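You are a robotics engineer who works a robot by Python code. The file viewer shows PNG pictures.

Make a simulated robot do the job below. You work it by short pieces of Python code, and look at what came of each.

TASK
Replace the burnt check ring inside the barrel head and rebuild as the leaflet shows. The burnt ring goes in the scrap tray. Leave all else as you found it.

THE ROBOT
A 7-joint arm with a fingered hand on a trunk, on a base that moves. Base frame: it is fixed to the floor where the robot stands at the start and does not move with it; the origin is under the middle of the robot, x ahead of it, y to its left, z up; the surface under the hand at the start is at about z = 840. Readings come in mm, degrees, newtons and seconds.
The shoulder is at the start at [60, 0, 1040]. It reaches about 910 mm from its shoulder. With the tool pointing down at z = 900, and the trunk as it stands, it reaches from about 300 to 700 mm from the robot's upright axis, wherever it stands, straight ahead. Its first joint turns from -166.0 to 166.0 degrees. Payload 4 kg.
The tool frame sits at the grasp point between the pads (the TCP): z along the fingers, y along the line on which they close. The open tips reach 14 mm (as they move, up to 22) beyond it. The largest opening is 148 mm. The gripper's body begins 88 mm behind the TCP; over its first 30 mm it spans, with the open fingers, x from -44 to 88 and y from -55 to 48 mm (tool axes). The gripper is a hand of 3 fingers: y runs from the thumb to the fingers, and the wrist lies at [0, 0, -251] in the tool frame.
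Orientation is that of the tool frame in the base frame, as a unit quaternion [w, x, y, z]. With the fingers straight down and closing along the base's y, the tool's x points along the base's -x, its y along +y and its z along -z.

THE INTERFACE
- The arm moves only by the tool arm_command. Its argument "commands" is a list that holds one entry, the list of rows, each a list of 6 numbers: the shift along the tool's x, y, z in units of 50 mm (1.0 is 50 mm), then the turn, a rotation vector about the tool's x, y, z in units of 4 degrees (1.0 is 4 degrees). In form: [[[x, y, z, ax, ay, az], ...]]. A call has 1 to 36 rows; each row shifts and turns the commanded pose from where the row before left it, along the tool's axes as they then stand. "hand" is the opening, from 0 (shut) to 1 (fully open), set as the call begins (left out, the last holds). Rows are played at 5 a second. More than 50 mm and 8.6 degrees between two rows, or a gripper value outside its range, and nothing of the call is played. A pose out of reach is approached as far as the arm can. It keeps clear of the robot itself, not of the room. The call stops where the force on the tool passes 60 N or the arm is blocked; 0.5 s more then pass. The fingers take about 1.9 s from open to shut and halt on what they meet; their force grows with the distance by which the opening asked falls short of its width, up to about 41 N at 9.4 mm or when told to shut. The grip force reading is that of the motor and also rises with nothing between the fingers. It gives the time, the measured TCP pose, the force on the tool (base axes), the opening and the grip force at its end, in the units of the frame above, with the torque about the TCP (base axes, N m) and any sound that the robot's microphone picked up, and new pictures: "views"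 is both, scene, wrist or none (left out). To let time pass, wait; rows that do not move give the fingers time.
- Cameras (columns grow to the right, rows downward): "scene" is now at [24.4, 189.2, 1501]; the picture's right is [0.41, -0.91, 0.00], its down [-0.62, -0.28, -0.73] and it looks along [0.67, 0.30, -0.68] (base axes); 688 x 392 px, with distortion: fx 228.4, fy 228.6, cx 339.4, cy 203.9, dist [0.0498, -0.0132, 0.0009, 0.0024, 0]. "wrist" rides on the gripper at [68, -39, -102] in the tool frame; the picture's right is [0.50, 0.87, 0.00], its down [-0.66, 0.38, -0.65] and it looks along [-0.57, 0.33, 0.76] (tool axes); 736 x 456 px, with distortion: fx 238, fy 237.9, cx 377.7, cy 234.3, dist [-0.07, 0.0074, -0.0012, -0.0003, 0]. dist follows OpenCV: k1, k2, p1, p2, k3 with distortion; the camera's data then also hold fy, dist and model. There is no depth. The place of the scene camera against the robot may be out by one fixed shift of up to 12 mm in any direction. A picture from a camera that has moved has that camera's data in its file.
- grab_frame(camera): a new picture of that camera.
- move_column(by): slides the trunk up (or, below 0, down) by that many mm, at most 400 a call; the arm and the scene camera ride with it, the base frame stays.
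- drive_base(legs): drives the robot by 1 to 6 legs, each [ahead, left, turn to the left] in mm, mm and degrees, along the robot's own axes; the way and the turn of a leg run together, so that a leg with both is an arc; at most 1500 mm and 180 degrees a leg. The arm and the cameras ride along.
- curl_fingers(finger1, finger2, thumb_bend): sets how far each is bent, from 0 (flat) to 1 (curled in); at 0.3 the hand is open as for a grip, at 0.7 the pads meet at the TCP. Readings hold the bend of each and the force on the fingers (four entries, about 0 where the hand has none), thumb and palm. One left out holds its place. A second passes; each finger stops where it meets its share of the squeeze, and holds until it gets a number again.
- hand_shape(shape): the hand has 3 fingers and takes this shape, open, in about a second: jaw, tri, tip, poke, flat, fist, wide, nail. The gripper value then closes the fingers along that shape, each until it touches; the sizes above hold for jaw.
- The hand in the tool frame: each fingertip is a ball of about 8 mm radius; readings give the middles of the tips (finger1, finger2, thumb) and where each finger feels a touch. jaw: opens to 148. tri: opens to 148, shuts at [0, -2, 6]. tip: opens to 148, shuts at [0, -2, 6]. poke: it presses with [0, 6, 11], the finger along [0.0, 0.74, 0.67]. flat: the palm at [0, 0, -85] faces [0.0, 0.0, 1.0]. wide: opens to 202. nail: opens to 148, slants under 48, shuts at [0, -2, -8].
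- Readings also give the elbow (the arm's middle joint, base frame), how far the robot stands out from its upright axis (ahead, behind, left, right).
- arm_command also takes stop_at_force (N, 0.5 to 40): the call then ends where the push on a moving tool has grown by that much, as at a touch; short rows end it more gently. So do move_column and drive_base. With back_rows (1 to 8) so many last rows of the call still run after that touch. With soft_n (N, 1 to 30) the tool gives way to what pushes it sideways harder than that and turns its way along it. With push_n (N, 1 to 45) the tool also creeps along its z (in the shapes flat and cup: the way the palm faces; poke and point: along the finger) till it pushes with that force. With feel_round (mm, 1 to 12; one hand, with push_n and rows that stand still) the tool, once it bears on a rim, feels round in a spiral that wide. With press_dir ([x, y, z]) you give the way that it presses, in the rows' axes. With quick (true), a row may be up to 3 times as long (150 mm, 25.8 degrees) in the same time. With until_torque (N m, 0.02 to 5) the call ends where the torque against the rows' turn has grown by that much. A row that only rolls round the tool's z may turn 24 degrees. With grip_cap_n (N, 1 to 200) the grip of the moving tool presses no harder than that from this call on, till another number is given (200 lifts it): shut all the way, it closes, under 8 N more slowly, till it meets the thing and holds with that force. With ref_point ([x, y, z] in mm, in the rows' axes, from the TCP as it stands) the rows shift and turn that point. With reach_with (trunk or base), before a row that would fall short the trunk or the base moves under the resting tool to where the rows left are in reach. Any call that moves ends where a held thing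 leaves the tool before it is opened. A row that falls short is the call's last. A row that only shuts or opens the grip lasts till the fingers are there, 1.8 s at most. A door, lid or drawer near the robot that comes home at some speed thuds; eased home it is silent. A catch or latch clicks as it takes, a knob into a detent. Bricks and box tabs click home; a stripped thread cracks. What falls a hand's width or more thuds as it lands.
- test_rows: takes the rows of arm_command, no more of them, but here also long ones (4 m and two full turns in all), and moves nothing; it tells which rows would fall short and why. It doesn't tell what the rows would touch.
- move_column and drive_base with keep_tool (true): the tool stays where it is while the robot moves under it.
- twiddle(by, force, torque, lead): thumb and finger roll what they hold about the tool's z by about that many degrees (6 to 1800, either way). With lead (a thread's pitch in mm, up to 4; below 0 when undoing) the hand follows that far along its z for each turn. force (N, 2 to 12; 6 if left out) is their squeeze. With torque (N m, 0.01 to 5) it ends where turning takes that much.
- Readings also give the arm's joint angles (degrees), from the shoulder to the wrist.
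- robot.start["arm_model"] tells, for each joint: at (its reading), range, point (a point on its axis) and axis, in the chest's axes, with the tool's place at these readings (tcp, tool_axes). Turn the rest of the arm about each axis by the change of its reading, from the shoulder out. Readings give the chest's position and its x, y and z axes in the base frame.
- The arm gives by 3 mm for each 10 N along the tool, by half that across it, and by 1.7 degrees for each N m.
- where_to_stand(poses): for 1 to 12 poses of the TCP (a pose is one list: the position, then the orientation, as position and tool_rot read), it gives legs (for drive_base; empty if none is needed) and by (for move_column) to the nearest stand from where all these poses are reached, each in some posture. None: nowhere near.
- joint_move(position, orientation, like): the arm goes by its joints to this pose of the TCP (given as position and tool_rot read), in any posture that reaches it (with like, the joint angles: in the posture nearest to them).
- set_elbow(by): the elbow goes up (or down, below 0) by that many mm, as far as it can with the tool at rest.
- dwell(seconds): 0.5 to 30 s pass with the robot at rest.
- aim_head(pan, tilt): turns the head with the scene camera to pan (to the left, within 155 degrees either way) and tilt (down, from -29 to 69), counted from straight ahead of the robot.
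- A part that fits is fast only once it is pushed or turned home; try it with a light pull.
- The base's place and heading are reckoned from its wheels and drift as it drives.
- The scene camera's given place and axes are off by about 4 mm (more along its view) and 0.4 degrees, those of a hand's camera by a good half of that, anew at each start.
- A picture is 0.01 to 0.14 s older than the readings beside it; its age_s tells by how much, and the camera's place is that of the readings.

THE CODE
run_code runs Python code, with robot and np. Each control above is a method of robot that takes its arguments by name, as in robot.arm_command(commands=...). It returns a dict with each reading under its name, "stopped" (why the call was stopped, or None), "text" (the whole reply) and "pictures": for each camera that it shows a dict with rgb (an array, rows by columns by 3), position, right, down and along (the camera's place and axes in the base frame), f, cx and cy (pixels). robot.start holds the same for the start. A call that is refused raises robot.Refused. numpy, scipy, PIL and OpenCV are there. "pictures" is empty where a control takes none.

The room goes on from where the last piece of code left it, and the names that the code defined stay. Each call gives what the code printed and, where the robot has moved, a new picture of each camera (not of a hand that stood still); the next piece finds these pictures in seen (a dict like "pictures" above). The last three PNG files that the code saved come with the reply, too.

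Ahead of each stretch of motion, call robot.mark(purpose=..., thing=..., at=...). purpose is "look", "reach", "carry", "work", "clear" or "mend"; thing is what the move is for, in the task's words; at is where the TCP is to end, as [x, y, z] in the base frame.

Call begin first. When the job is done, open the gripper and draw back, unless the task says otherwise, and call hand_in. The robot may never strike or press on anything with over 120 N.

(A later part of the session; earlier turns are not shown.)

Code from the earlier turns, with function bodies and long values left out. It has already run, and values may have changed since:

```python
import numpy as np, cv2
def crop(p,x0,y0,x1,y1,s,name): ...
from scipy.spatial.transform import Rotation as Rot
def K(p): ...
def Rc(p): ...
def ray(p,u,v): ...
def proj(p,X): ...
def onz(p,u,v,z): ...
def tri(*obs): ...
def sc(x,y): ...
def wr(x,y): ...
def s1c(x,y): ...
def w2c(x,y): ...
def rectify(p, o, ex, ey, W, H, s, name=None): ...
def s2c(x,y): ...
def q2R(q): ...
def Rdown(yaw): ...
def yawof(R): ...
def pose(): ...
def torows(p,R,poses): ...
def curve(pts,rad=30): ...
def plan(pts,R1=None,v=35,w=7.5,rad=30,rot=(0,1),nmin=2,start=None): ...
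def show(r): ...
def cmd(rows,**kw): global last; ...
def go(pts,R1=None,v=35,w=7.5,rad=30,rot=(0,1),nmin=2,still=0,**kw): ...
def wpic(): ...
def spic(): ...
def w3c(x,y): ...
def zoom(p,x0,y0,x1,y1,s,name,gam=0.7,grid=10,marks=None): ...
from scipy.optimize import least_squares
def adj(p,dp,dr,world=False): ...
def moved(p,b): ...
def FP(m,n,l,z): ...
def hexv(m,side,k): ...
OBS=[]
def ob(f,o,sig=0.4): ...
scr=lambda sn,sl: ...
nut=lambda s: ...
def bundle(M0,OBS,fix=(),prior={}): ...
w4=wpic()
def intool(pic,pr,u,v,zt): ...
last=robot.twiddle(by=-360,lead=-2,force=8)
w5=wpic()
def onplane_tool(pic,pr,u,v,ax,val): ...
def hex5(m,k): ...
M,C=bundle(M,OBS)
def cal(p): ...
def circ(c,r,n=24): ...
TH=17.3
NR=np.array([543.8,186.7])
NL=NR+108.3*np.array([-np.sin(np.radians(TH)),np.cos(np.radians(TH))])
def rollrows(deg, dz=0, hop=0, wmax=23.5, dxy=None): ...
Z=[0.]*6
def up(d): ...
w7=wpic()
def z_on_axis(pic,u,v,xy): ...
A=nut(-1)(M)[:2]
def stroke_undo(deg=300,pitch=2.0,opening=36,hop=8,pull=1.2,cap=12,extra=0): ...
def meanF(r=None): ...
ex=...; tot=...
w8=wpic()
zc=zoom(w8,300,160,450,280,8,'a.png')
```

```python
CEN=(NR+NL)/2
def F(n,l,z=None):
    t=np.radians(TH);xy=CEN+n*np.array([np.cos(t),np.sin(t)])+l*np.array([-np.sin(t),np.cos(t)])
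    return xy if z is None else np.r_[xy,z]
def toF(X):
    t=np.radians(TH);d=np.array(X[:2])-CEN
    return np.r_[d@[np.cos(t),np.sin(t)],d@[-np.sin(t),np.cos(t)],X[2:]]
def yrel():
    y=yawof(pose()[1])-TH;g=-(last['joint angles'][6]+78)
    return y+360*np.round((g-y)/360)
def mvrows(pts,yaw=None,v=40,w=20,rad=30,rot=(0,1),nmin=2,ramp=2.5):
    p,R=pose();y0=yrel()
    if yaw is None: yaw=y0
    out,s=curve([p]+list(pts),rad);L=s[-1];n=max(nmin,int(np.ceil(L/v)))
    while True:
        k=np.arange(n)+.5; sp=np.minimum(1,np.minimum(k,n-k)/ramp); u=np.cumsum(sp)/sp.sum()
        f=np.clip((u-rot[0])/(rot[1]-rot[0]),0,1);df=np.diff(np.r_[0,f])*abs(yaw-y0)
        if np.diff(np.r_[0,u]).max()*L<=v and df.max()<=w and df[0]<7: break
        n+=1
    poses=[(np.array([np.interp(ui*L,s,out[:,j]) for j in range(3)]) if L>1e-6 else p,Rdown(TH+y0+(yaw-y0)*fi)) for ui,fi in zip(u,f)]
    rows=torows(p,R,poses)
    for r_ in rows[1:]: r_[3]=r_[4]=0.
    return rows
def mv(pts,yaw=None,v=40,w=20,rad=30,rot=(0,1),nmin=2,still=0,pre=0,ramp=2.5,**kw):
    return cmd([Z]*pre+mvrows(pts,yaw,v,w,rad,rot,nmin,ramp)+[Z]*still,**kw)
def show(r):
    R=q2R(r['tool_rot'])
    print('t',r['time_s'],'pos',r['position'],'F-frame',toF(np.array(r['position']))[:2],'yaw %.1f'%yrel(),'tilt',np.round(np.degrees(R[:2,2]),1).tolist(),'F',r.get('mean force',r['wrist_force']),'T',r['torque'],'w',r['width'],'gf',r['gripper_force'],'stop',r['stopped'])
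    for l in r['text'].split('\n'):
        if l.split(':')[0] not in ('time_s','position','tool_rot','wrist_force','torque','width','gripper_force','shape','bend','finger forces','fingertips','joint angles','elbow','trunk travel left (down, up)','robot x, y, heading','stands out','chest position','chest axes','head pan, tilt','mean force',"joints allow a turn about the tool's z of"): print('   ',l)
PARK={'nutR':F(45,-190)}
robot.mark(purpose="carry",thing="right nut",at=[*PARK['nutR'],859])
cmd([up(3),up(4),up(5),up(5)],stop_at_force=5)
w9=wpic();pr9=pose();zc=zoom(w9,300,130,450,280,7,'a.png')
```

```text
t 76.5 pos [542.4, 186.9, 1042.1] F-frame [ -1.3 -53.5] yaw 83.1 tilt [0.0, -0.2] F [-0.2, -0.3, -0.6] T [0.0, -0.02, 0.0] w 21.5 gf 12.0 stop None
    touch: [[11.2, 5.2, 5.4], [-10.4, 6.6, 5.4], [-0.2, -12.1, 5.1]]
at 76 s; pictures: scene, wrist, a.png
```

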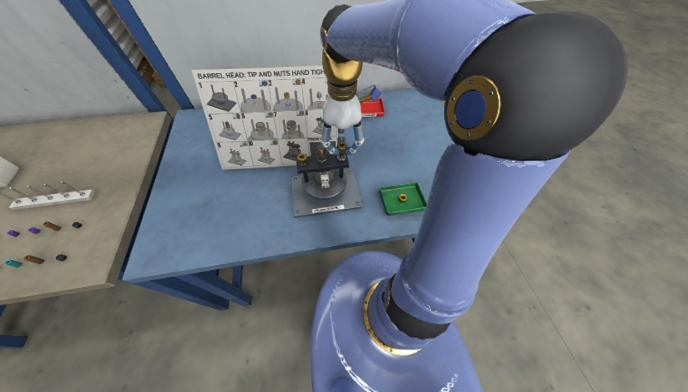

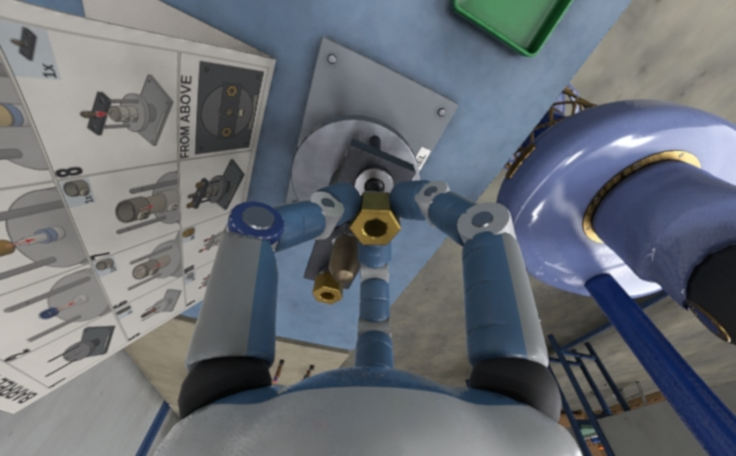

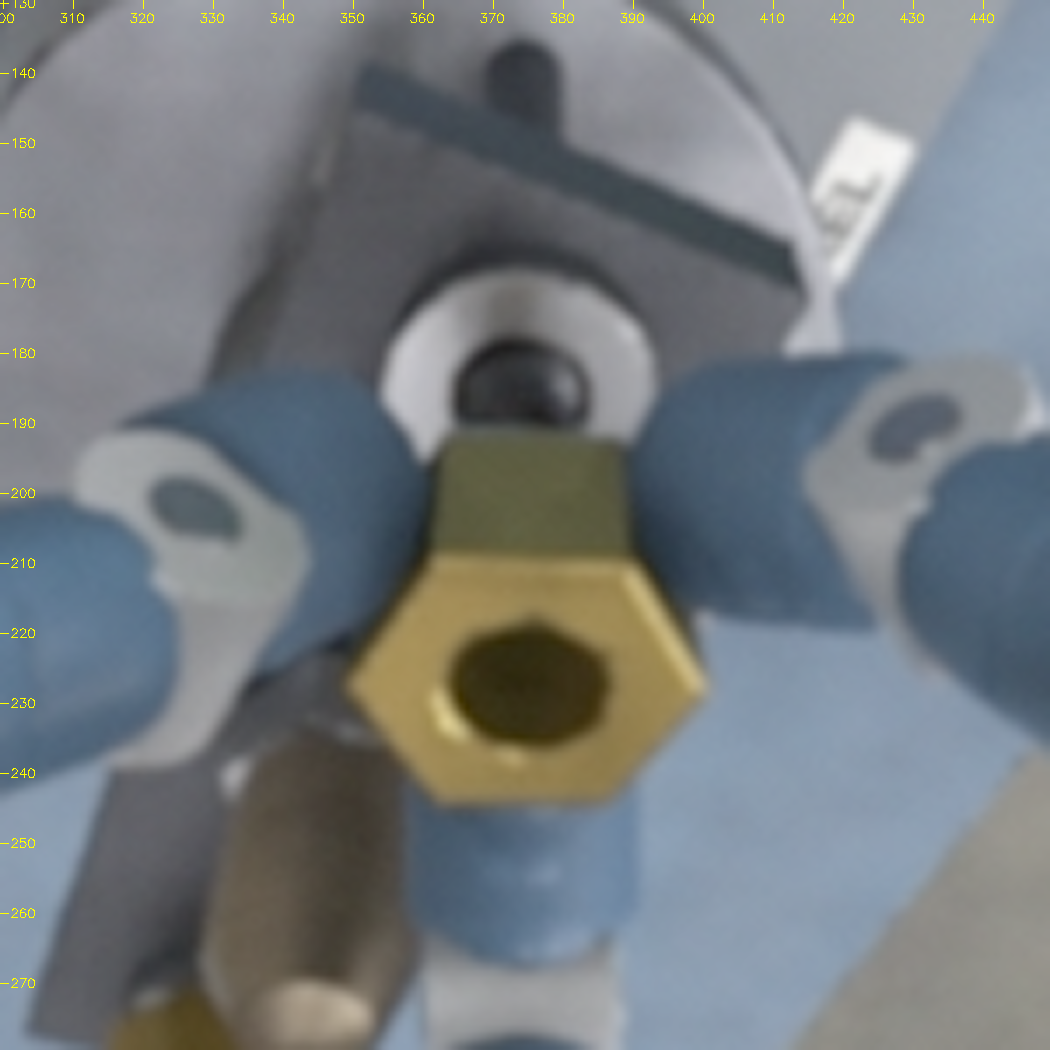

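```python
mv([F(15,-140,1050),F(45,-190,990),F(45,-190,872)],yaw=-60,rad=50,rot=(0.05,0.9))
w10=wpic();pr10=pose()
cmd([up(-2.5)]*8,stop_at_force=2.5)
cmd([Z,Z]) if False else None
w11=wpic();zc=zoom(w11,300,130,450,280,7,'a.png')
```

```text
Traceback (most recent call last):
  File "code24", line 2, in <module>
    mv([F(15,-140,1050),F(45,-190,990),F(45,-190,872)],yaw=-60,rad=50,rot=(0.05,0.9))
    ~~^^^^^^^^^^^^^^^^^^^^^^^^^^^^^^^^^^^^^^^^^^^^^^^^^^^^^^^^^^^^^^^^^^^^^^^^^^^^^^^
  File "code23", line 26, in mv
    return cmd([Z]*pre+mvrows(pts,yaw,v,w,rad,rot,nmin,ramp)+[Z]*still,**kw)
  File "code9", line 53, in cmd
    last=robot.arm_command(commands=[rows[i:i+36]],**kw)
Refused: row 3 steps farther than a row can; nothing moved
at 76 s; pictures: scene, wrist
```

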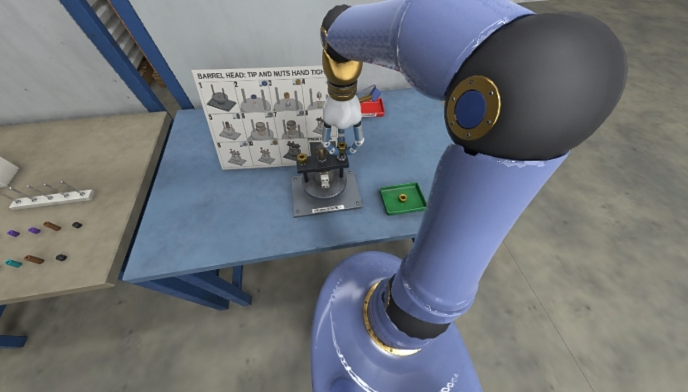

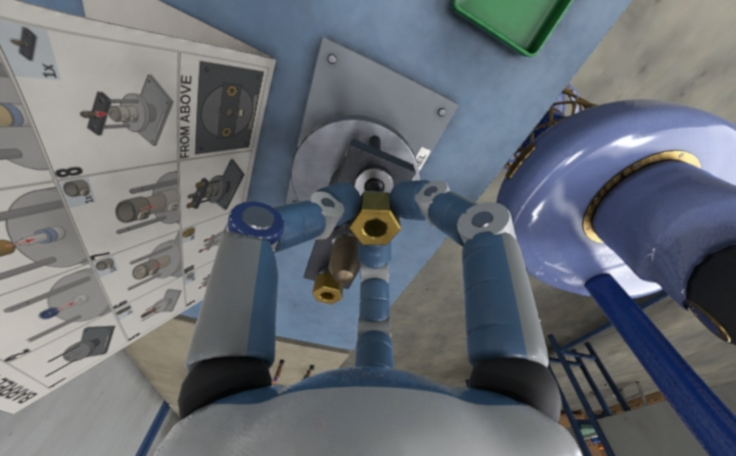

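```python
def mv(pts,yaw=None,v=40,w=8.4,rad=30,rot=(0,1),nmin=2,still=0,pre=0,ramp=2.0,**kw):
    return cmd([Z]*pre+mvrows(pts,yaw,v,w,rad,rot,nmin,ramp)+[Z]*still,**kw)
mv([F(15,-140,1050),F(45,-190,990),F(45,-190,872)],yaw=-37,rad=50)
w10=wpic();pr10=pose()
cmd([up(-2.5)]*8,stop_at_force=2.5)
w11=wpic();zc=zoom(w11,300,130,450,280,7,'a.png')
```

```text
t 80.3 pos [627.0, 70.9, 870.5] F-frame [  45.  -189.5] yaw -37.1 tilt [-0.1, 0.1] F [-0.8, -0.3, -1.2] T [-0.05, -0.01, 0.01] w 21.4 gf 8.7 stop None
    touch: [[10.6, 6.2, 4.7], [-10.5, 6.6, 5.1], [-0.2, -12.2, 5.1]]
t 82.5 pos [628.3, 69.2, 854.6] F-frame [  45.7 -191.5] yaw -37.1 tilt [-0.1, 0.0] F [0.6, -0.3, 2.2] T [-0.04, -0.01, 0.0] w 21.7 gf 9.6 stop stopped in row 8: the force on the tool changed by as much as was asked; the commanded pose now lies on the row's line, as far along as the tool got
    touch: [[11.2, 5.6, 5.9], [-10.1, 6.5, 6.6], [0.4, -12.2, 5.0]]
    stopped in row 8: the force on the tool changed by as much as was asked; the commanded pose now lies on the row's line, as far along as the tool got
at 83 s; pictures: scene, wrist, a.png
```

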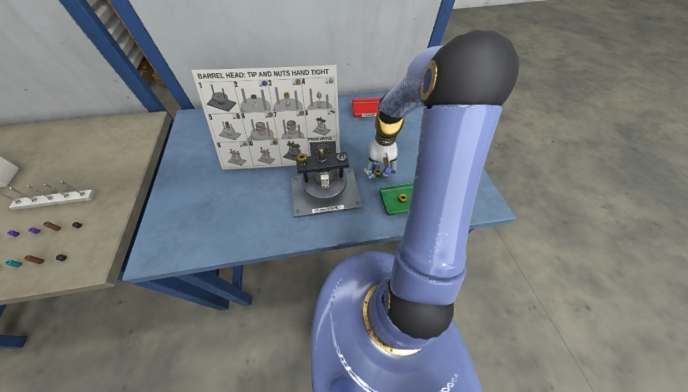

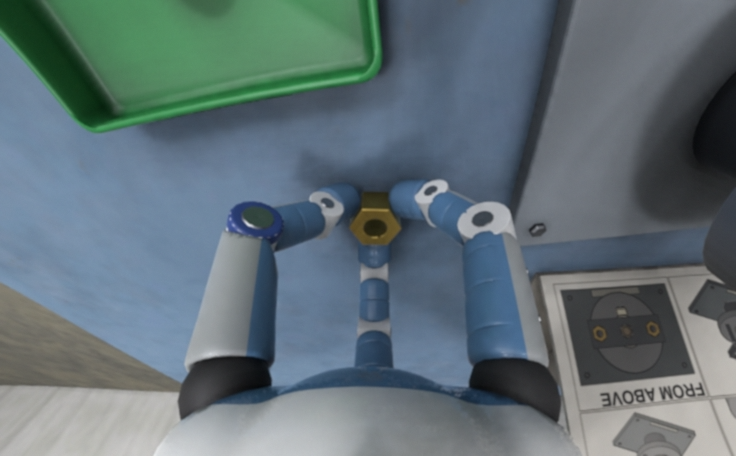

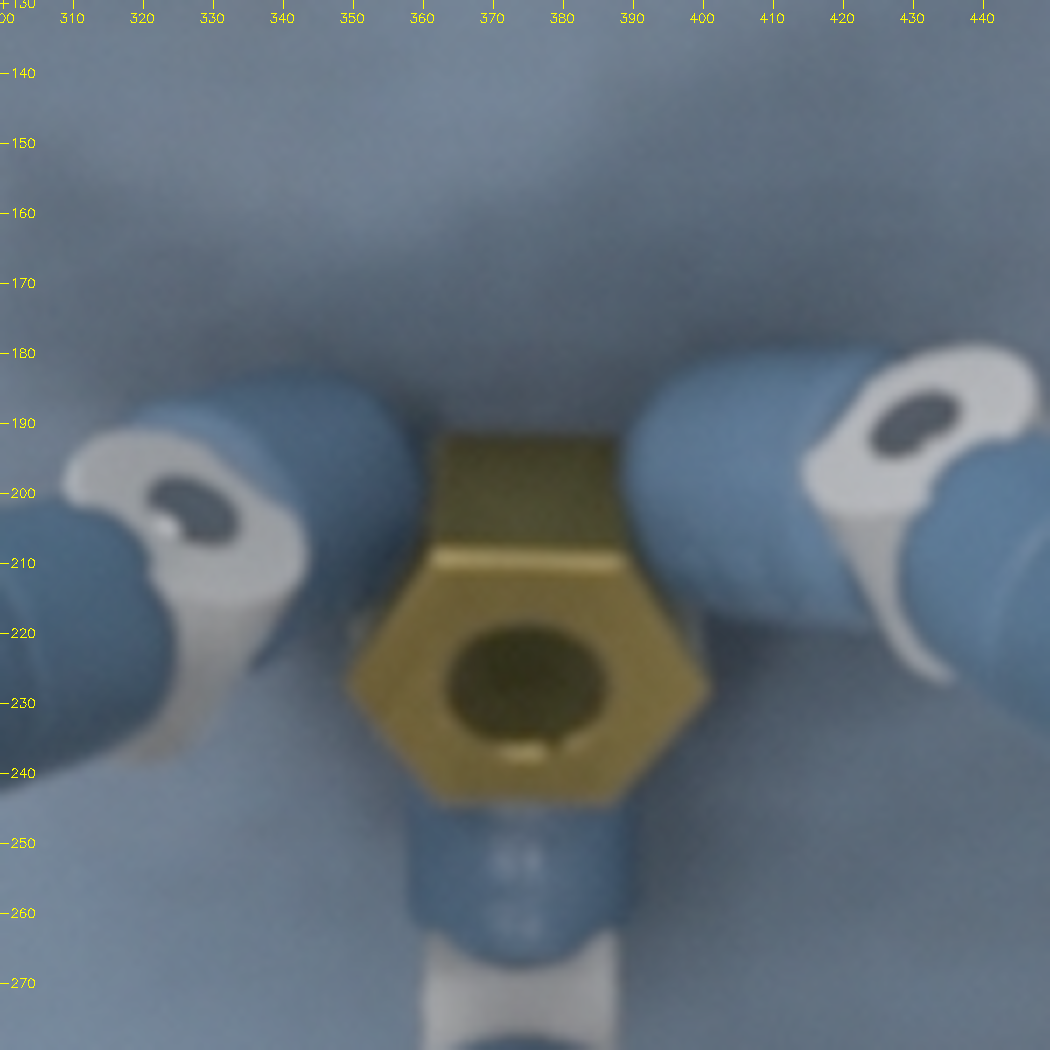

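```python
REC={}
def rec(k): REC[k]=dict(p=pose()[0],yaw=yrel(),tips=np.array(last['fingertips']),w=last['width'],pic=wpic(),R=pose()[1])
rec('nutR_park')
robot.mark(purpose="clear",thing="right nut",at=[*F(45,-190),900])
p,R=pose()
cmd([Z,Z,up(8),up(16)],hand=38/148)
robot.mark(purpose="reach",thing="left nut",at=[*NL,1019.5])
mv([F(45,-190,1010),F(20,-110,1075),F(0,20,1075),np.r_[NL,1062],np.r_[NL,1040]],yaw=-178,rad=40)
w12=wpic();pr12=pose();zc=zoom(w12,300,130,450,280,7,'a.png',marks=proj(cal(w12),np.array([hexv(M,1,k) for k in range(6)])))
```

```text
t 85.3 pos [628.2, 70.9, 877.1] F-frame [  46.1 -189.8] yaw -37.1 tilt [-0.1, 0.0] F [0.1, 0.9, -0.3] T [0.02, 0.01, 0.02] w 38.6 gf 0.0 stop None
t 89.6 pos [511.1, 291.4, 1039.3] F-frame [-0.1 55.5] yaw -177.7 tilt [0.0, -0.1] F [0.3, -0.8, -0.4] T [0.0, -0.02, -0.04] w 38.7 gf 0.0 stop None
at 90 s; pictures: scene, wrist, a.png
```

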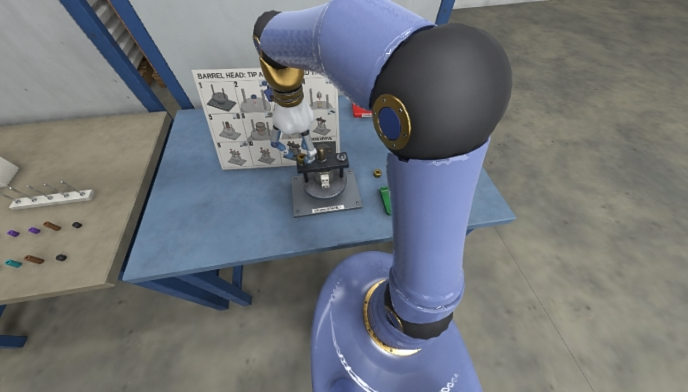

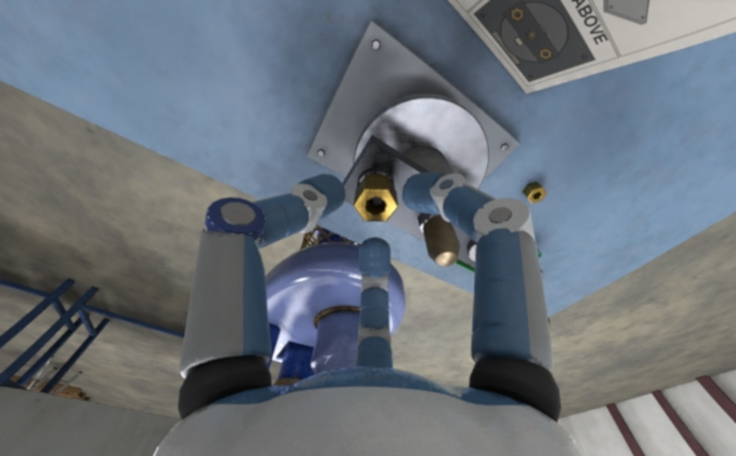

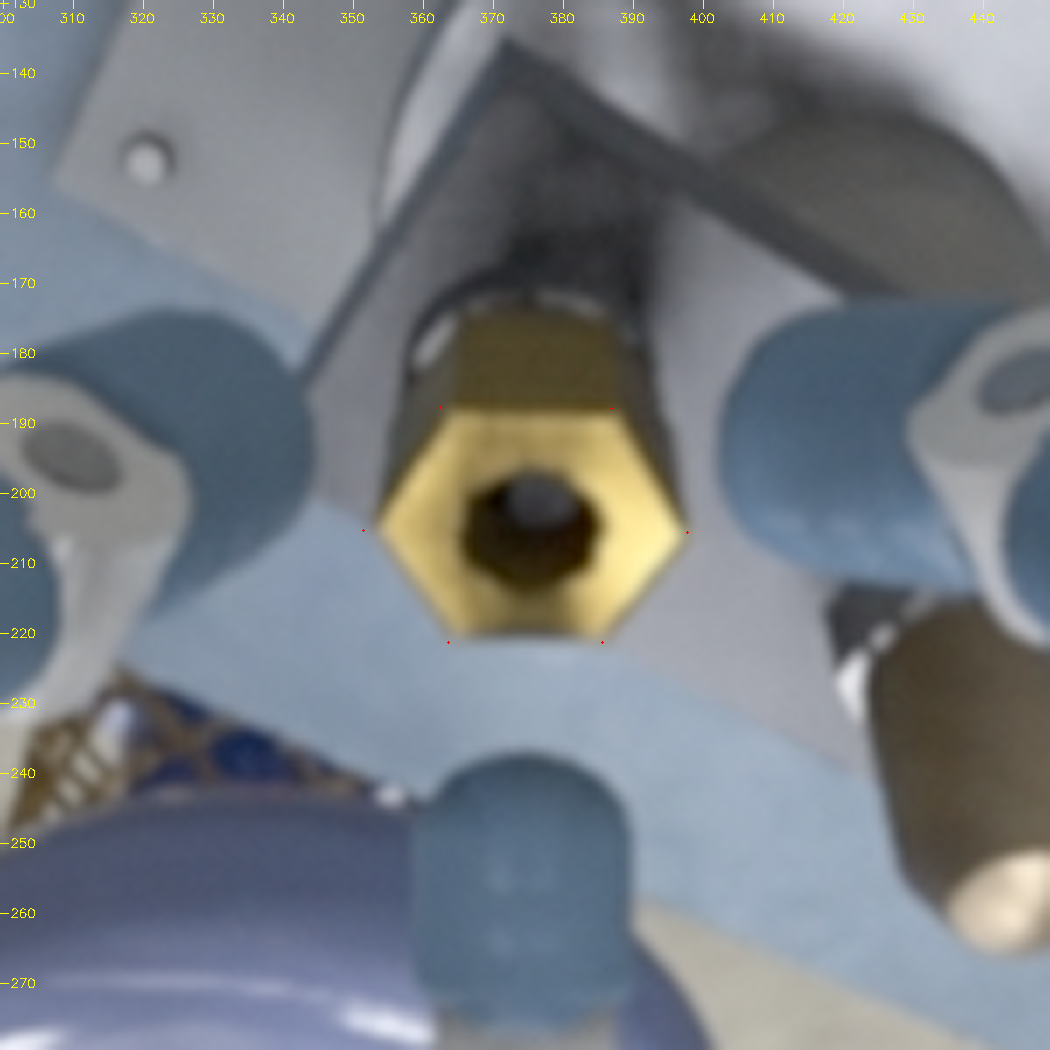

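```python
for k,v in enumerate([(375,528),(452,410),(618,410),(688,536),(600,638),(458,638)]): ob(lambda m,k=k:hexv(m,1,3-k),zc(*v),0.5)
ob(scr(-1,1),zc(148,160),0.5);ob(scr(1,1),(w12,376,45.5),0.6);ob(scr(1,-1),(w12,504,147),0.6)
M,C=bundle(M,OBS);print(nut(-1)(M),nut(1)(M))
NL=(NL+nut(1)(M)[:2])/2
mv([np.r_[NL,1017.5]],yaw=-178,v=12)
robot.mark(purpose="work",thing="left nut",at=[*NL,1023])
cmd([Z],hand=0,grip_cap_n=25);print(last['fingertips'])
for i in range(4):
    cmd([[0,0,0,0,0,-3/4]])
```

```text
{'cx': (527.2, 0.2), 'cy': (238.4, 0.2), 'th': (17.3, 0.2), 'a': (54.1, 0.2), 'zn': (1019.5, 2.7), 'zp': (993.3, 2.7), 'pl': (71.3, 0.3), 'pw': (23.9, 0.2), 'pt': (12.7, 0.7), 'rn': (14.1, 0.1), 'sl': (95.0, 0.4), 'sw': (65.1, 0.3), 'zs': (850.9, 3.0), 'hr': (0.3, 0.4), 'hl': (1.2, 0.5), 'gx': (531.9, 1.2), 'gy': (-14.3, 1.0), 'gz': (855.2, 3.9), 'dzn': (0.2, 0.4), 'h5': (110.3, 0.6)}
wrist [1.16, -0.96, -2.73, 0.0, 0.16, -0.11] [0.43, 1.76, 2.0, 0.1, 0.12, 0.13] scene [-2.4  3.9 -5.2 -0.9  1.1  2.2 -0.2 -0.1 -0.2] base [-1.9  2.9  0.3]
rms 0.8031767138275928 bad []
[ 543.3  186.7 1019.5] [ 511.1  290.1 1019.5]
t 90.3 pos [512.5, 287.3, 1017.1] F-frame [ 0.  51.2] yaw -178.1 tilt [0.0, 0.0] F [0.0, 0.1, 0.2] T [-0.02, 0.01, -0.01] w 38.7 gf 0.1 stop None
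t 91.6 pos [512.3, 287.7, 1017.1] F-frame [-0.  51.6] yaw -178.1 tilt [0.0, 0.0] F [-0.03, 0.1, 0.02] T [0.02, 0.02, -0.02] w 21.2 gf 24.7 stop None
    touch: [[9.8, 6.7, 4.2], [-9.8, 6.4, 5.0], [-0.5, -12.3, 5.1]]
[[13.8, 9.0, 5.2], [-13.7, 7.9, 4.1], [-0.3, -18.0, 4.7]]
t 92.8 pos [511.5, 288.5, 1017.3] F-frame [-0.6 52.6] yaw -175.4 tilt [0.1, -0.1] F [-0.9, 2.0, -2.2] T [-0.01, 0.0, 0.0] w 21.9 gf 25.3 stop None
    touch: [[10.3, 6.1, 4.6], [-10.8, 5.7, 4.3], [0.7, -12.9, 4.9]]
t 93.3 pos [511.7, 288.4, 1017.4] F-frame [-0.4 52.5] yaw -172.6 tilt [-0.1, -0.0] F [-2.5, 1.3, -2.3] T [0.01, 0.02, -0.03] w 21.9 gf 25.5 stop None
    touch: [[10.4, 6.0, 5.4], [-10.2, 5.8, 4.6], [-0.1, -13.0, 5.0]]
t 94.0 pos [511.6, 288.5, 1017.4] F-frame [-0.5 52.6] yaw -169.4 tilt [-0.1, -0.1] F [0.0, -0.1, -2.2] T [-0.03, -0.01, -0.02] w 21.9 gf 25.5 stop None
    touch: [[9.7, 5.4, 5.1], [-9.9, 5.8, 5.2], [-0.5, -13.3, 4.7]]
t 94.4 pos [511.5, 288.4, 1017.4] F-frame [-0.6 52.6] yaw -166.4 tilt [0.5, 0.0] F [1.0, 2.4, -3.6] T [0.0, 0.01, -0.02] w 21.9 gf 25.3 stop None
    touch: [[10.8, 6.4, 4.4], [-10.3, 6.8, 4.9], [0.4, -13.3, 5.2]]
at 94 s; pictures: scene, wrist
```

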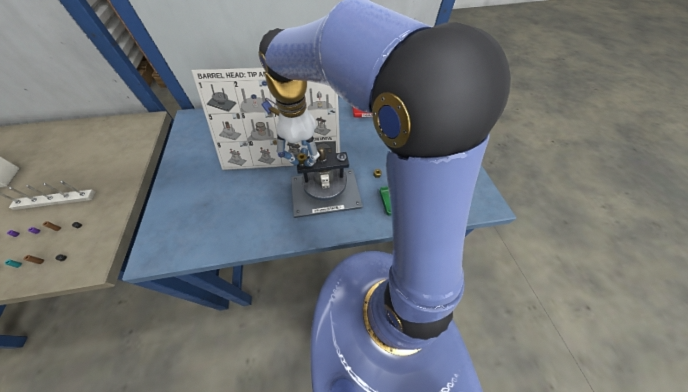

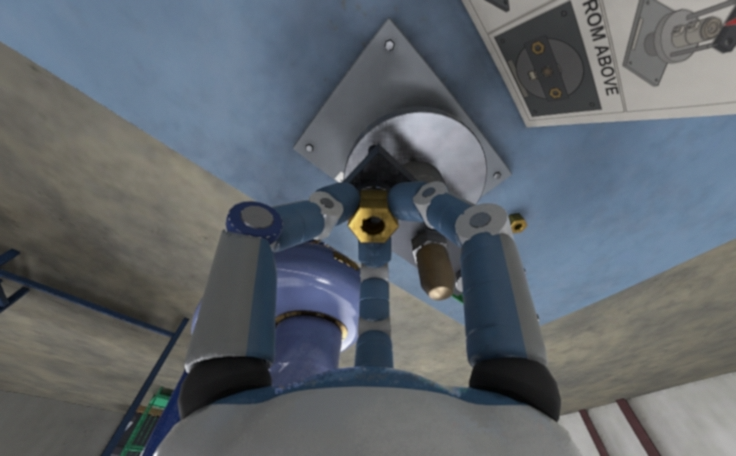

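```python
CMDP=np.r_[F(0,52.7),1017.8]
def cmd(rows,quiet=False,**kw):
    global last,CMDP
    for i in range(0,len(rows),36):
        part=rows[i:i+36];R=pose()[1];P=CMDP.copy();tr=[P.copy()]
        for r_ in part:
            P=P+R@(np.array(r_[:3])*50);R=R@Rot.from_rotvec(np.array(r_[3:])*4,degrees=True).as_matrix();tr.append(P.copy())
        last=robot.arm_command(commands=[part],**kw)
        m=np.array(last['position'],float)
        if last['stopped'] or any(k in kw for k in ('push_n','soft_n')):
            if any(k in kw for k in ('push_n','soft_n')): CMDP=m
            else:
                tr=np.array(tr);dn=np.array([np.interp(np.linspace(0,len(tr)-1,400),np.arange(len(tr)),tr[:,j]) for j in range(3)]).T
                CMDP=dn[np.argmin(np.linalg.norm(dn-m,axis=1))]
            if last['stopped']: break
        else:
            g=0.25 if np.linalg.norm(meanF())<1.6 else 0.0
            CMDP=P+g*(m-P)
    if not quiet: show(last);print('      cmd',toF(CMDP))
    return last
def mvrows(pts,yaw=None,v=40,w=8.4,rad=30,rot=(0,1),nmin=2,ramp=2.0):
    R=pose()[1];p=CMDP.copy();y0=yrel()
    if yaw is None: yaw=y0
    out,s=curve([p]+list(pts),rad);L=s[-1];n=max(nmin,int(np.ceil(L/v)))
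    while True:
        k=np.arange(n)+.5; sp=np.minimum(1,np.minimum(k,n-k)/ramp); u=np.cumsum(sp)/sp.sum()
        f=np.clip((u-rot[0])/(rot[1]-rot[0]),0,1);df=np.diff(np.r_[0,f])*abs(yaw-y0)
        if np.diff(np.r_[0,u]).max()*L<=v and df.max()<=w and df[0]<7: break
        n+=1
    poses=[(np.array([np.interp(ui*L,s,out[:,j]) for j in range(3)]) if L>1e-6 else p,Rdown(TH+y0+(yaw-y0)*fi)) for ui,fi in zip(u,f)]
    return torows(p,R,poses)
def shift(d):
    return [*(pose()[1].T@np.array(d,float)/50),0,0,0]
rows=rollrows(258,dz=1.1)
sh=shift(np.r_[F(0,53.8)-CMDP[:2],0]);rows=[[sh[0],sh[1],0,0,0,0]]+rows
cmd(rows,grip_cap_n=12)
tot=270;ex=0
for i in range(4):
    pl=0 if tot+300<1000 else 1.4
    stroke_undo(pitch=1.5,pull=pl,extra=ex);tot+=300;ex=pl
    print('TOTAL',tot,meanF())
    if (pl and meanF()[2]>-1.3) or last['stopped']: break
w13=wpic();zc=zoom(w13,300,160,450,280,8,'a.png')
```

```text
t 97.9 pos [510.6, 290.1, 1018.9] F-frame [-0.9 54.4] yaw 92.2 tilt [0.0, 0.3] F [-0.5, 2.3, -0.6] T [0.06, -0.03, 0.0] w 20.4 gf 12.2 stop None
    touch: [[10.8, 5.5, 5.3], [-8.4, 5.1, 4.5], [0.3, -12.8, 6.2]]
      cmd [  -0.    53.8 1018.9]
t 102.5 pos [512.4, 288.4, 1018.4] F-frame [ 0.3 52.3] yaw -208.3 tilt [0.0, 0.1] F [0.3, -0.7, -0.3] T [-0.01, 0.02, -0.02] w 35.1 gf 0.1 stop None
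      cmd [   0.1   53.4 1018.8]
t 103.9 pos [512.4, 288.7, 1018.2] F-frame [ 0.4 52.6] yaw -208.1 tilt [-0.1, 0.1] F [0.19, 0.2, 0.21] T [0.0, 0.01, 0.03] w 19.3 gf 8.5 stop None
    touch: [[9.8, 5.8, 6.1], [-10.4, 5.1, 5.9], [-0.3, -11.6, 6.3]]
      cmd [   0.1   53.2 1018.6]
t 108.2 pos [511.2, 290.4, 1020.2] F-frame [-0.3 54.6] yaw 91.5 tilt [0.2, 0.0] F [-0.13, 0.42, 1.33] T [0.02, -0.02, -0.04] w 19.0 gf 11.4 stop None
    touch: [[9.8, 5.2, 6.1], [-9.8, 5.3, 6.7], [-0.4, -11.5, 5.4]]
      cmd [   0.    53.5 1020. ]
TOTAL 570 [-0.1  0.4  1.3]
t 112.8 pos [512.0, 289.1, 1019.1] F-frame [ 0.1 53.1] yaw -208.3 tilt [0.0, 0.1] F [-0.1, -0.5, -0.2] T [0.02, 0.0, 0.0] w 35.4 gf 0.0 stop None
      cmd [   0.    53.4 1019.7]
t 114.0 pos [511.4, 289.0, 1018.8] F-frame [-0.5 53.2] yaw -208.0 tilt [0.0, 0.2] F [-0.1, 0.59, 0.42] T [0.02, 0.01, -0.02] w 19.4 gf 9.0 stop None
    touch: [[11.3, 5.4, 5.5], [-10.7, 5.9, 6.0], [-1.3, -12.2, 5.7]]
      cmd [  -0.1   53.4 1019.5]
t 117.5 pos [512.3, 288.9, 1020.0] F-frame [ 0.3 52.8] yaw 92.1 tilt [0.2, 0.1] F [2.9, 1.01, -0.1] T [-0.01, -0.04, -0.05] w 19.4 gf 11.9 stop None
    touch: [[10.8, 5.2, 5.4], [-10.4, 6.4, 4.5], [-1.6, -12.1, 5.7]]
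      cmd [  -0.1   53.4 1020.8]
TOTAL 870 [ 2.9  1.  -0.1]
t 122.3 pos [510.1, 288.8, 1019.5] F-frame [-1.8 53.4] yaw -208.2 tilt [0.0, -0.0] F [-0.7, 0.0, 0.4] T [0.01, 0.05, 0.0] w 36.2 gf 0.1 stop None
      cmd [  -0.5   53.4 1020.4]
t 123.6 pos [510.3, 289.0, 1019.5] F-frame [-1.6 53.5] yaw -208.2 tilt [0.0, -0.0] F [0.47, 0.25, 0.14] T [-0.01, -0.02, 0.03] w 20.0 gf 8.6 stop None
    touch: [[9.9, 5.4, 5.5], [-9.1, 6.2, 6.7], [-1.1, -13.3, 5.4]]
      cmd [  -0.8   53.4 1020.2]
t 127.5 pos [511.2, 289.6, 1021.9] F-frame [-0.5 53.8] yaw 91.7 tilt [0.0, -0.0] F [-0.26, 0.6, -0.42] T [-0.01, 0.02, 0.02] w 20.4 gf 8.2 stop None
    touch: [[9.4, 5.9, 6.7], [-9.2, 6.6, 6.2], [-0.2, -13.1, 6.3]]
      cmd [  -0.7   53.5 1022.6]
TOTAL 1170 [-0.3  0.6 -0.4]
at 128 s; pictures: scene, wrist, a.png
```

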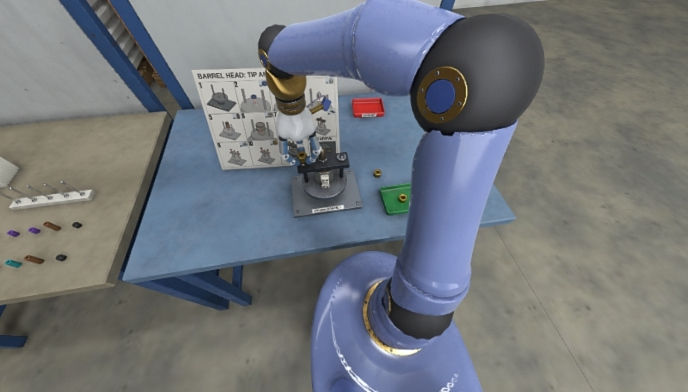

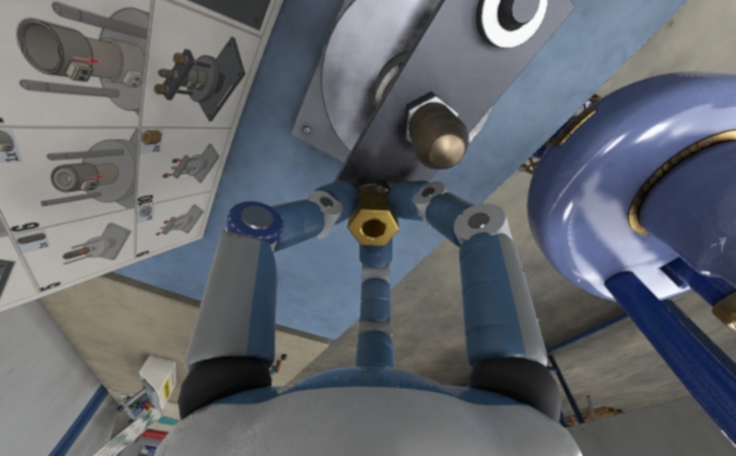

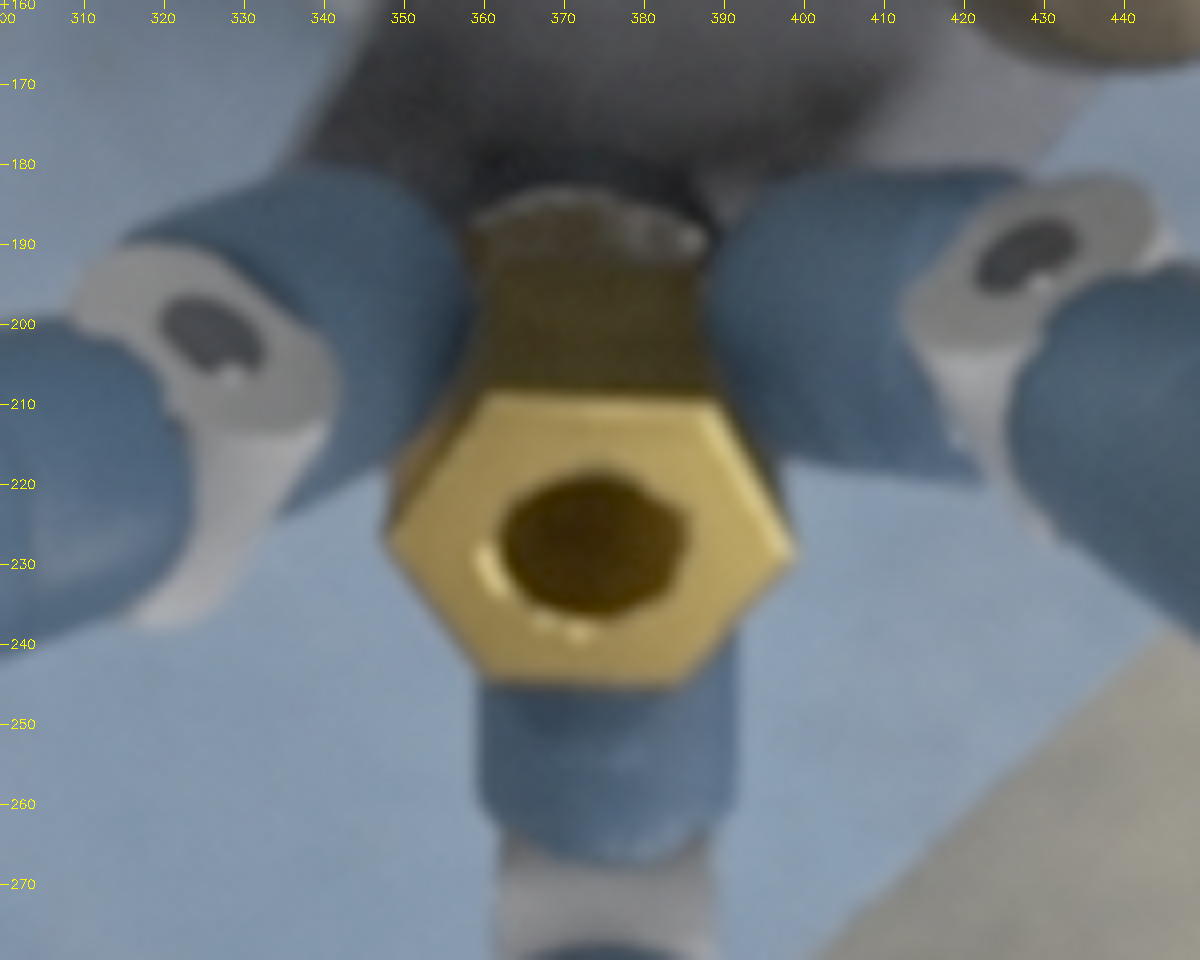

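```python
PARK['nutL']=F(-110,190)
robot.mark(purpose="carry",thing="left nut",at=[*PARK['nutL'],855])
rec('nutL_free')
cmd([up(3),up(4),up(5),up(5)],stop_at_force=5)
if not last['stopped']:
    w14=wpic();pr14=pose()
    mv([F(-50,140,1050),F(-110,190,990),F(-110,190,862)],yaw=32,rad=50)
    cmd([up(-2.5)]*6,stop_at_force=2.5)
    zc=zoom(w14,300,130,450,280,7,'a.png')
    zd=zoom(w13,450,0,590,80,8,'b.png')
```

```text
t 128.8 pos [509.6, 288.8, 1040.9] F-frame [-2.3 53.5] yaw 91.7 tilt [0.0, -0.0] F [-1.1, 0.9, -0.3] T [0.02, 0.02, 0.01] w 20.4 gf 8.4 stop None
    touch: [[9.8, 5.6, 5.9], [-10.5, 7.3, 6.7], [0.4, -12.9, 5.7]]
      cmd [  -1.1   53.5 1039.9]
t 131.4 pos [363.4, 387.6, 860.7] F-frame [-112.5  191.3] yaw 32.3 tilt [-0.1, -0.0] F [-0.7, -1.5, -0.7] T [0.0, 0.03, 0.01] w 20.4 gf 8.7 stop None
    touch: [[9.5, 5.7, 6.0], [-9.9, 6.6, 5.8], [-0.3, -12.9, 6.9]]
      cmd [-110.  190.  862.]
t 132.8 pos [366.2, 388.2, 854.6] F-frame [-109.6  191. ] yaw 32.5 tilt [0.0, 0.0] F [0.3, 0.1, 0.1] T [0.05, 0.0, -0.05] w 20.9 gf 9.4 stop stopped in row 4: the force on the tool changed by as much as was asked; the commanded pose now lies on the row's line, as far along as the tool got
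    touch: [[8.4, 5.3, 6.1], [-11.5, 7.0, 6.0], [0.0, -11.9, 5.1]]
    stopped in row 4: the force on the tool changed by as much as was asked; the commanded pose now lies on the row's line, as far along as the tool got
      cmd [-110.   190.   854.6]
at 133 s; pictures: scene, wrist, a.png, b.png
```

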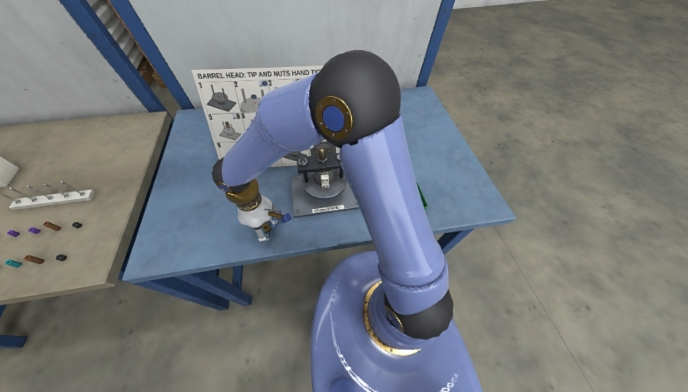

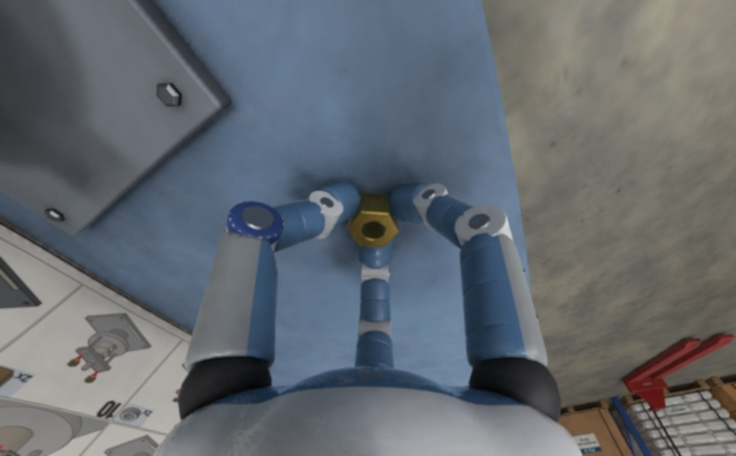

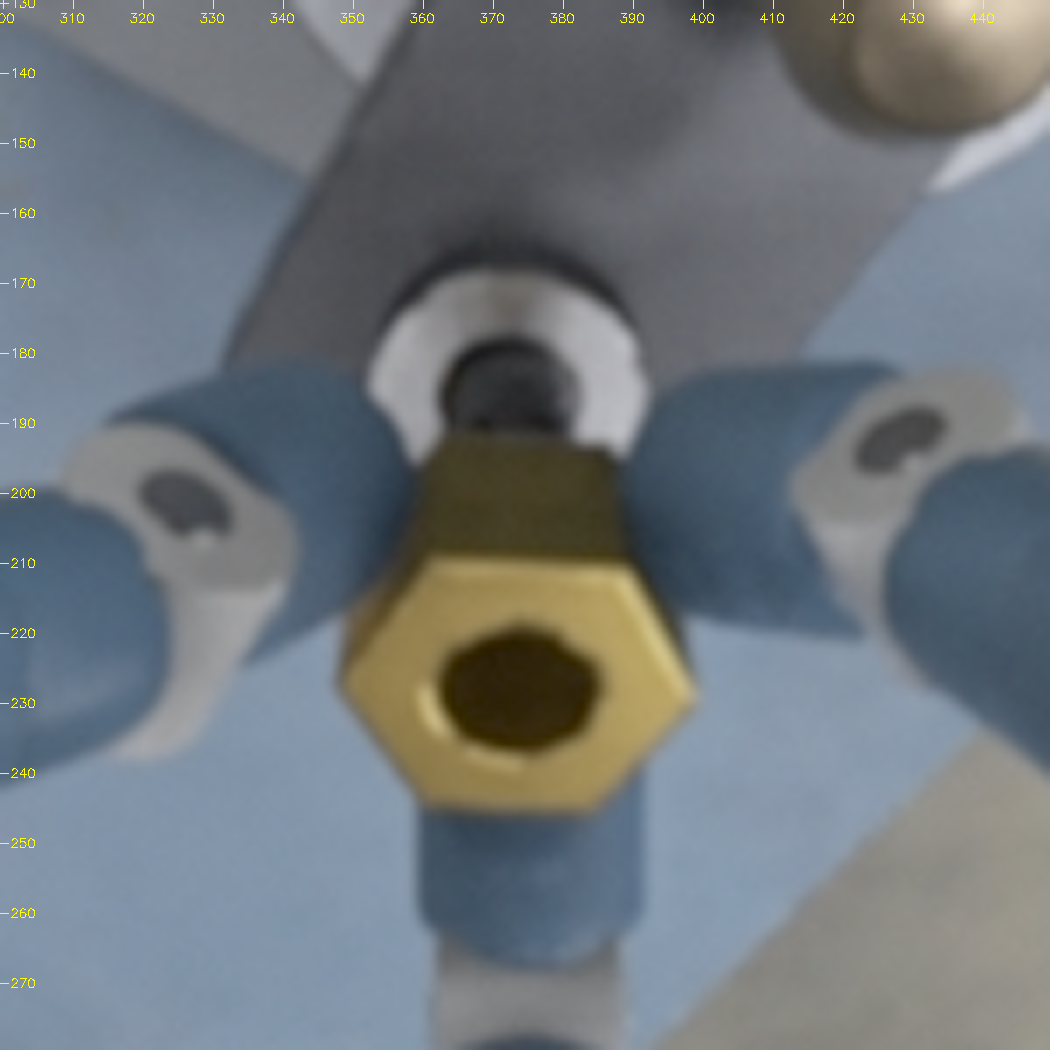

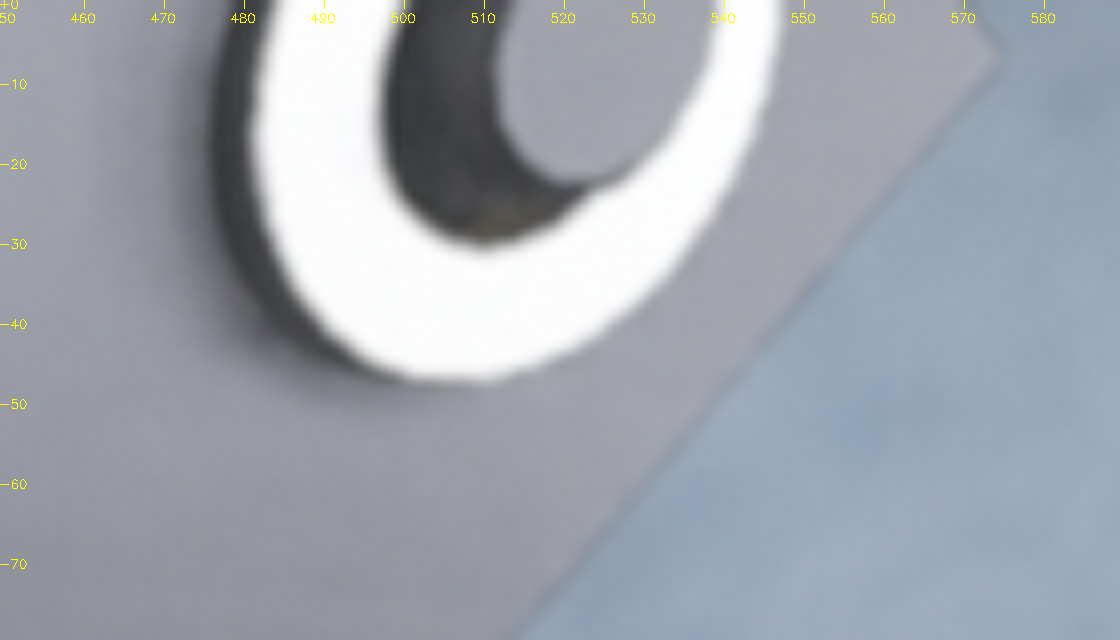

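```python
rec('nutL_park')
def fitcirc(obs,c0,r0,z0,fixxy=False,sxy=0.5):
    # obs: list of (pic,u,v) on a level circle
    rs=[ray(cal(p),u,v) for p,u,v in obs]
    def res(x):
        out=[]
        for o,d in rs:
            X=o+d*(x[2]-o[2])/d[2];out.append((np.linalg.norm(X[:2]-x[:2])-x[3])/0.3)
        if fixxy: out+=[(x[0]-c0[0])/sxy,(x[1]-c0[1])/sxy]
        return np.array(out)
    s=least_squares(res,[c0[0],c0[1],z0,r0]);return s.x,round(float(np.sqrt(np.mean(s.fun**2))),2)
A=nut(-1)(M)[:2];B=nut(1)(M)[:2]
z9=lambda x,y:(w9,300+(x+.5)/7-.5,130+(y+.5)/7-.5)
top=[zd(*p) for p in [(252,130),(270,250),(340,335),(460,380),(580,345),(700,240),(770,90)]]+[z9(*p) for p in [(381,385),(420,300),(518,267),(620,305),(657,385),(640,445),(405,440)]]
print('washerR top',fitcirc(top,A,13.5,1000,True))
bot=[zd(*p) for p in [(210,130),(235,245),(290,315)]]+[z9(*p) for p in [(518,243),(440,265),(600,270)]]
print('washerR bottom',fitcirc(bot,A,13.5,994,True))
print('studR top',fitcirc([zd(*p) for p in [(495,70),(520,150),(580,182),(650,155),(710,50),(510,10)]],A,5,1010,True))
print('washer L top',fitcirc([zc(*p) for p in [(366,385),(405,305),(505,267),(610,305),(648,385),(632,445),(395,440)]],B,13.5,1000,True))
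print('hole',fitcirc([zd(*p) for p in [(380,100),(400,200),(485,251),(570,215),(395,10)]],A,6,1000,True))
```

```text
washerR top (array([ 543.4,  187.3, 1000.2,   13. ]), 1.39)
washerR bottom (array([543.5, 187.8, 992.3,  12. ]), 1.4)
studR top (array([ 543.8,  186.4, 1007.4,    5.1]), 0.54)
washer L top (array([513.1, 292.1, 998.8,  13.4]), 2.25)
hole (array([543.6, 186.6, 998.4,   7.2]), 0.46)
at 133 s; pictures: none, as the robot has not moved
```

```python
NR=np.array([543.5,186.7]);NL=np.array([511.2,289.9]);CEN=(NR+NL)/2
robot.mark(purpose="clear",thing="left nut",at=[*F(-110,190),930])
cmd([Z,Z,up(8),up(20),up(28),up(20)],hand=38/148)
robot.mark(purpose="reach",thing="left washer",at=[*NL,1005])
last=robot.hand_shape(shape='nail');show(last);print(last['fingertips'])
mv([F(-110,190,1010),F(-40,110,1060),np.r_[NL,1055],np.r_[NL,1030]],yaw=60,rad=40,v=30,hand=34/148,still=2)
print(last['fingertips'],last['bend'])
w15=wpic();pr15=pose();zc=zoom(w15,290,140,460,300,7,'a.png',marks=proj(cal(w15),np.vstack([circ(np.r_[NL,999.5],13),pr15[0]+np.array(last['fingertips'])@pr15[1].T])))
s15=spic();zoom(s15,270,100,350,190,10,'b.png')
```

```text
t 135.3 pos [366.0, 387.3, 932.7] F-frame [-109.7  190.2] yaw 32.5 tilt [0.0, 0.0] F [0.0, 0.3, -0.2] T [-0.04, 0.01, 0.0] w 38.7 gf 0.1 stop None
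      cmd [-109.7  190.1  931.1]
t 136.2 pos [367.1, 387.5, 932.7] F-frame [-108.6  190.1] yaw 32.5 tilt [0.0, 0.0] F [0.6, -0.2, 0.2] T [0.0, 0.01, 0.01] w 140.8 gf 0.0 stop None
[[70.1, 41.3, 7.1], [-70.0, 41.5, 7.1], [0.3, -80.4, 5.4]]
t 139.2 pos [511.8, 288.1, 1030.0] F-frame [-0.  52.2] yaw 59.4 tilt [0.3, 0.1] F [0.41, 0.03, -0.41] T [0.02, 0.02, 0.0] w 34.5 gf 0.1 stop None
      cmd [  -0.1   53.6 1030. ]
[[22.0, 12.0, -8.2], [-21.4, 11.8, -7.7], [0.2, -24.3, -8.0]] [0.66, 0.66, 0.54]
at 139 s; pictures: scene, wrist, a.png, b.png
```

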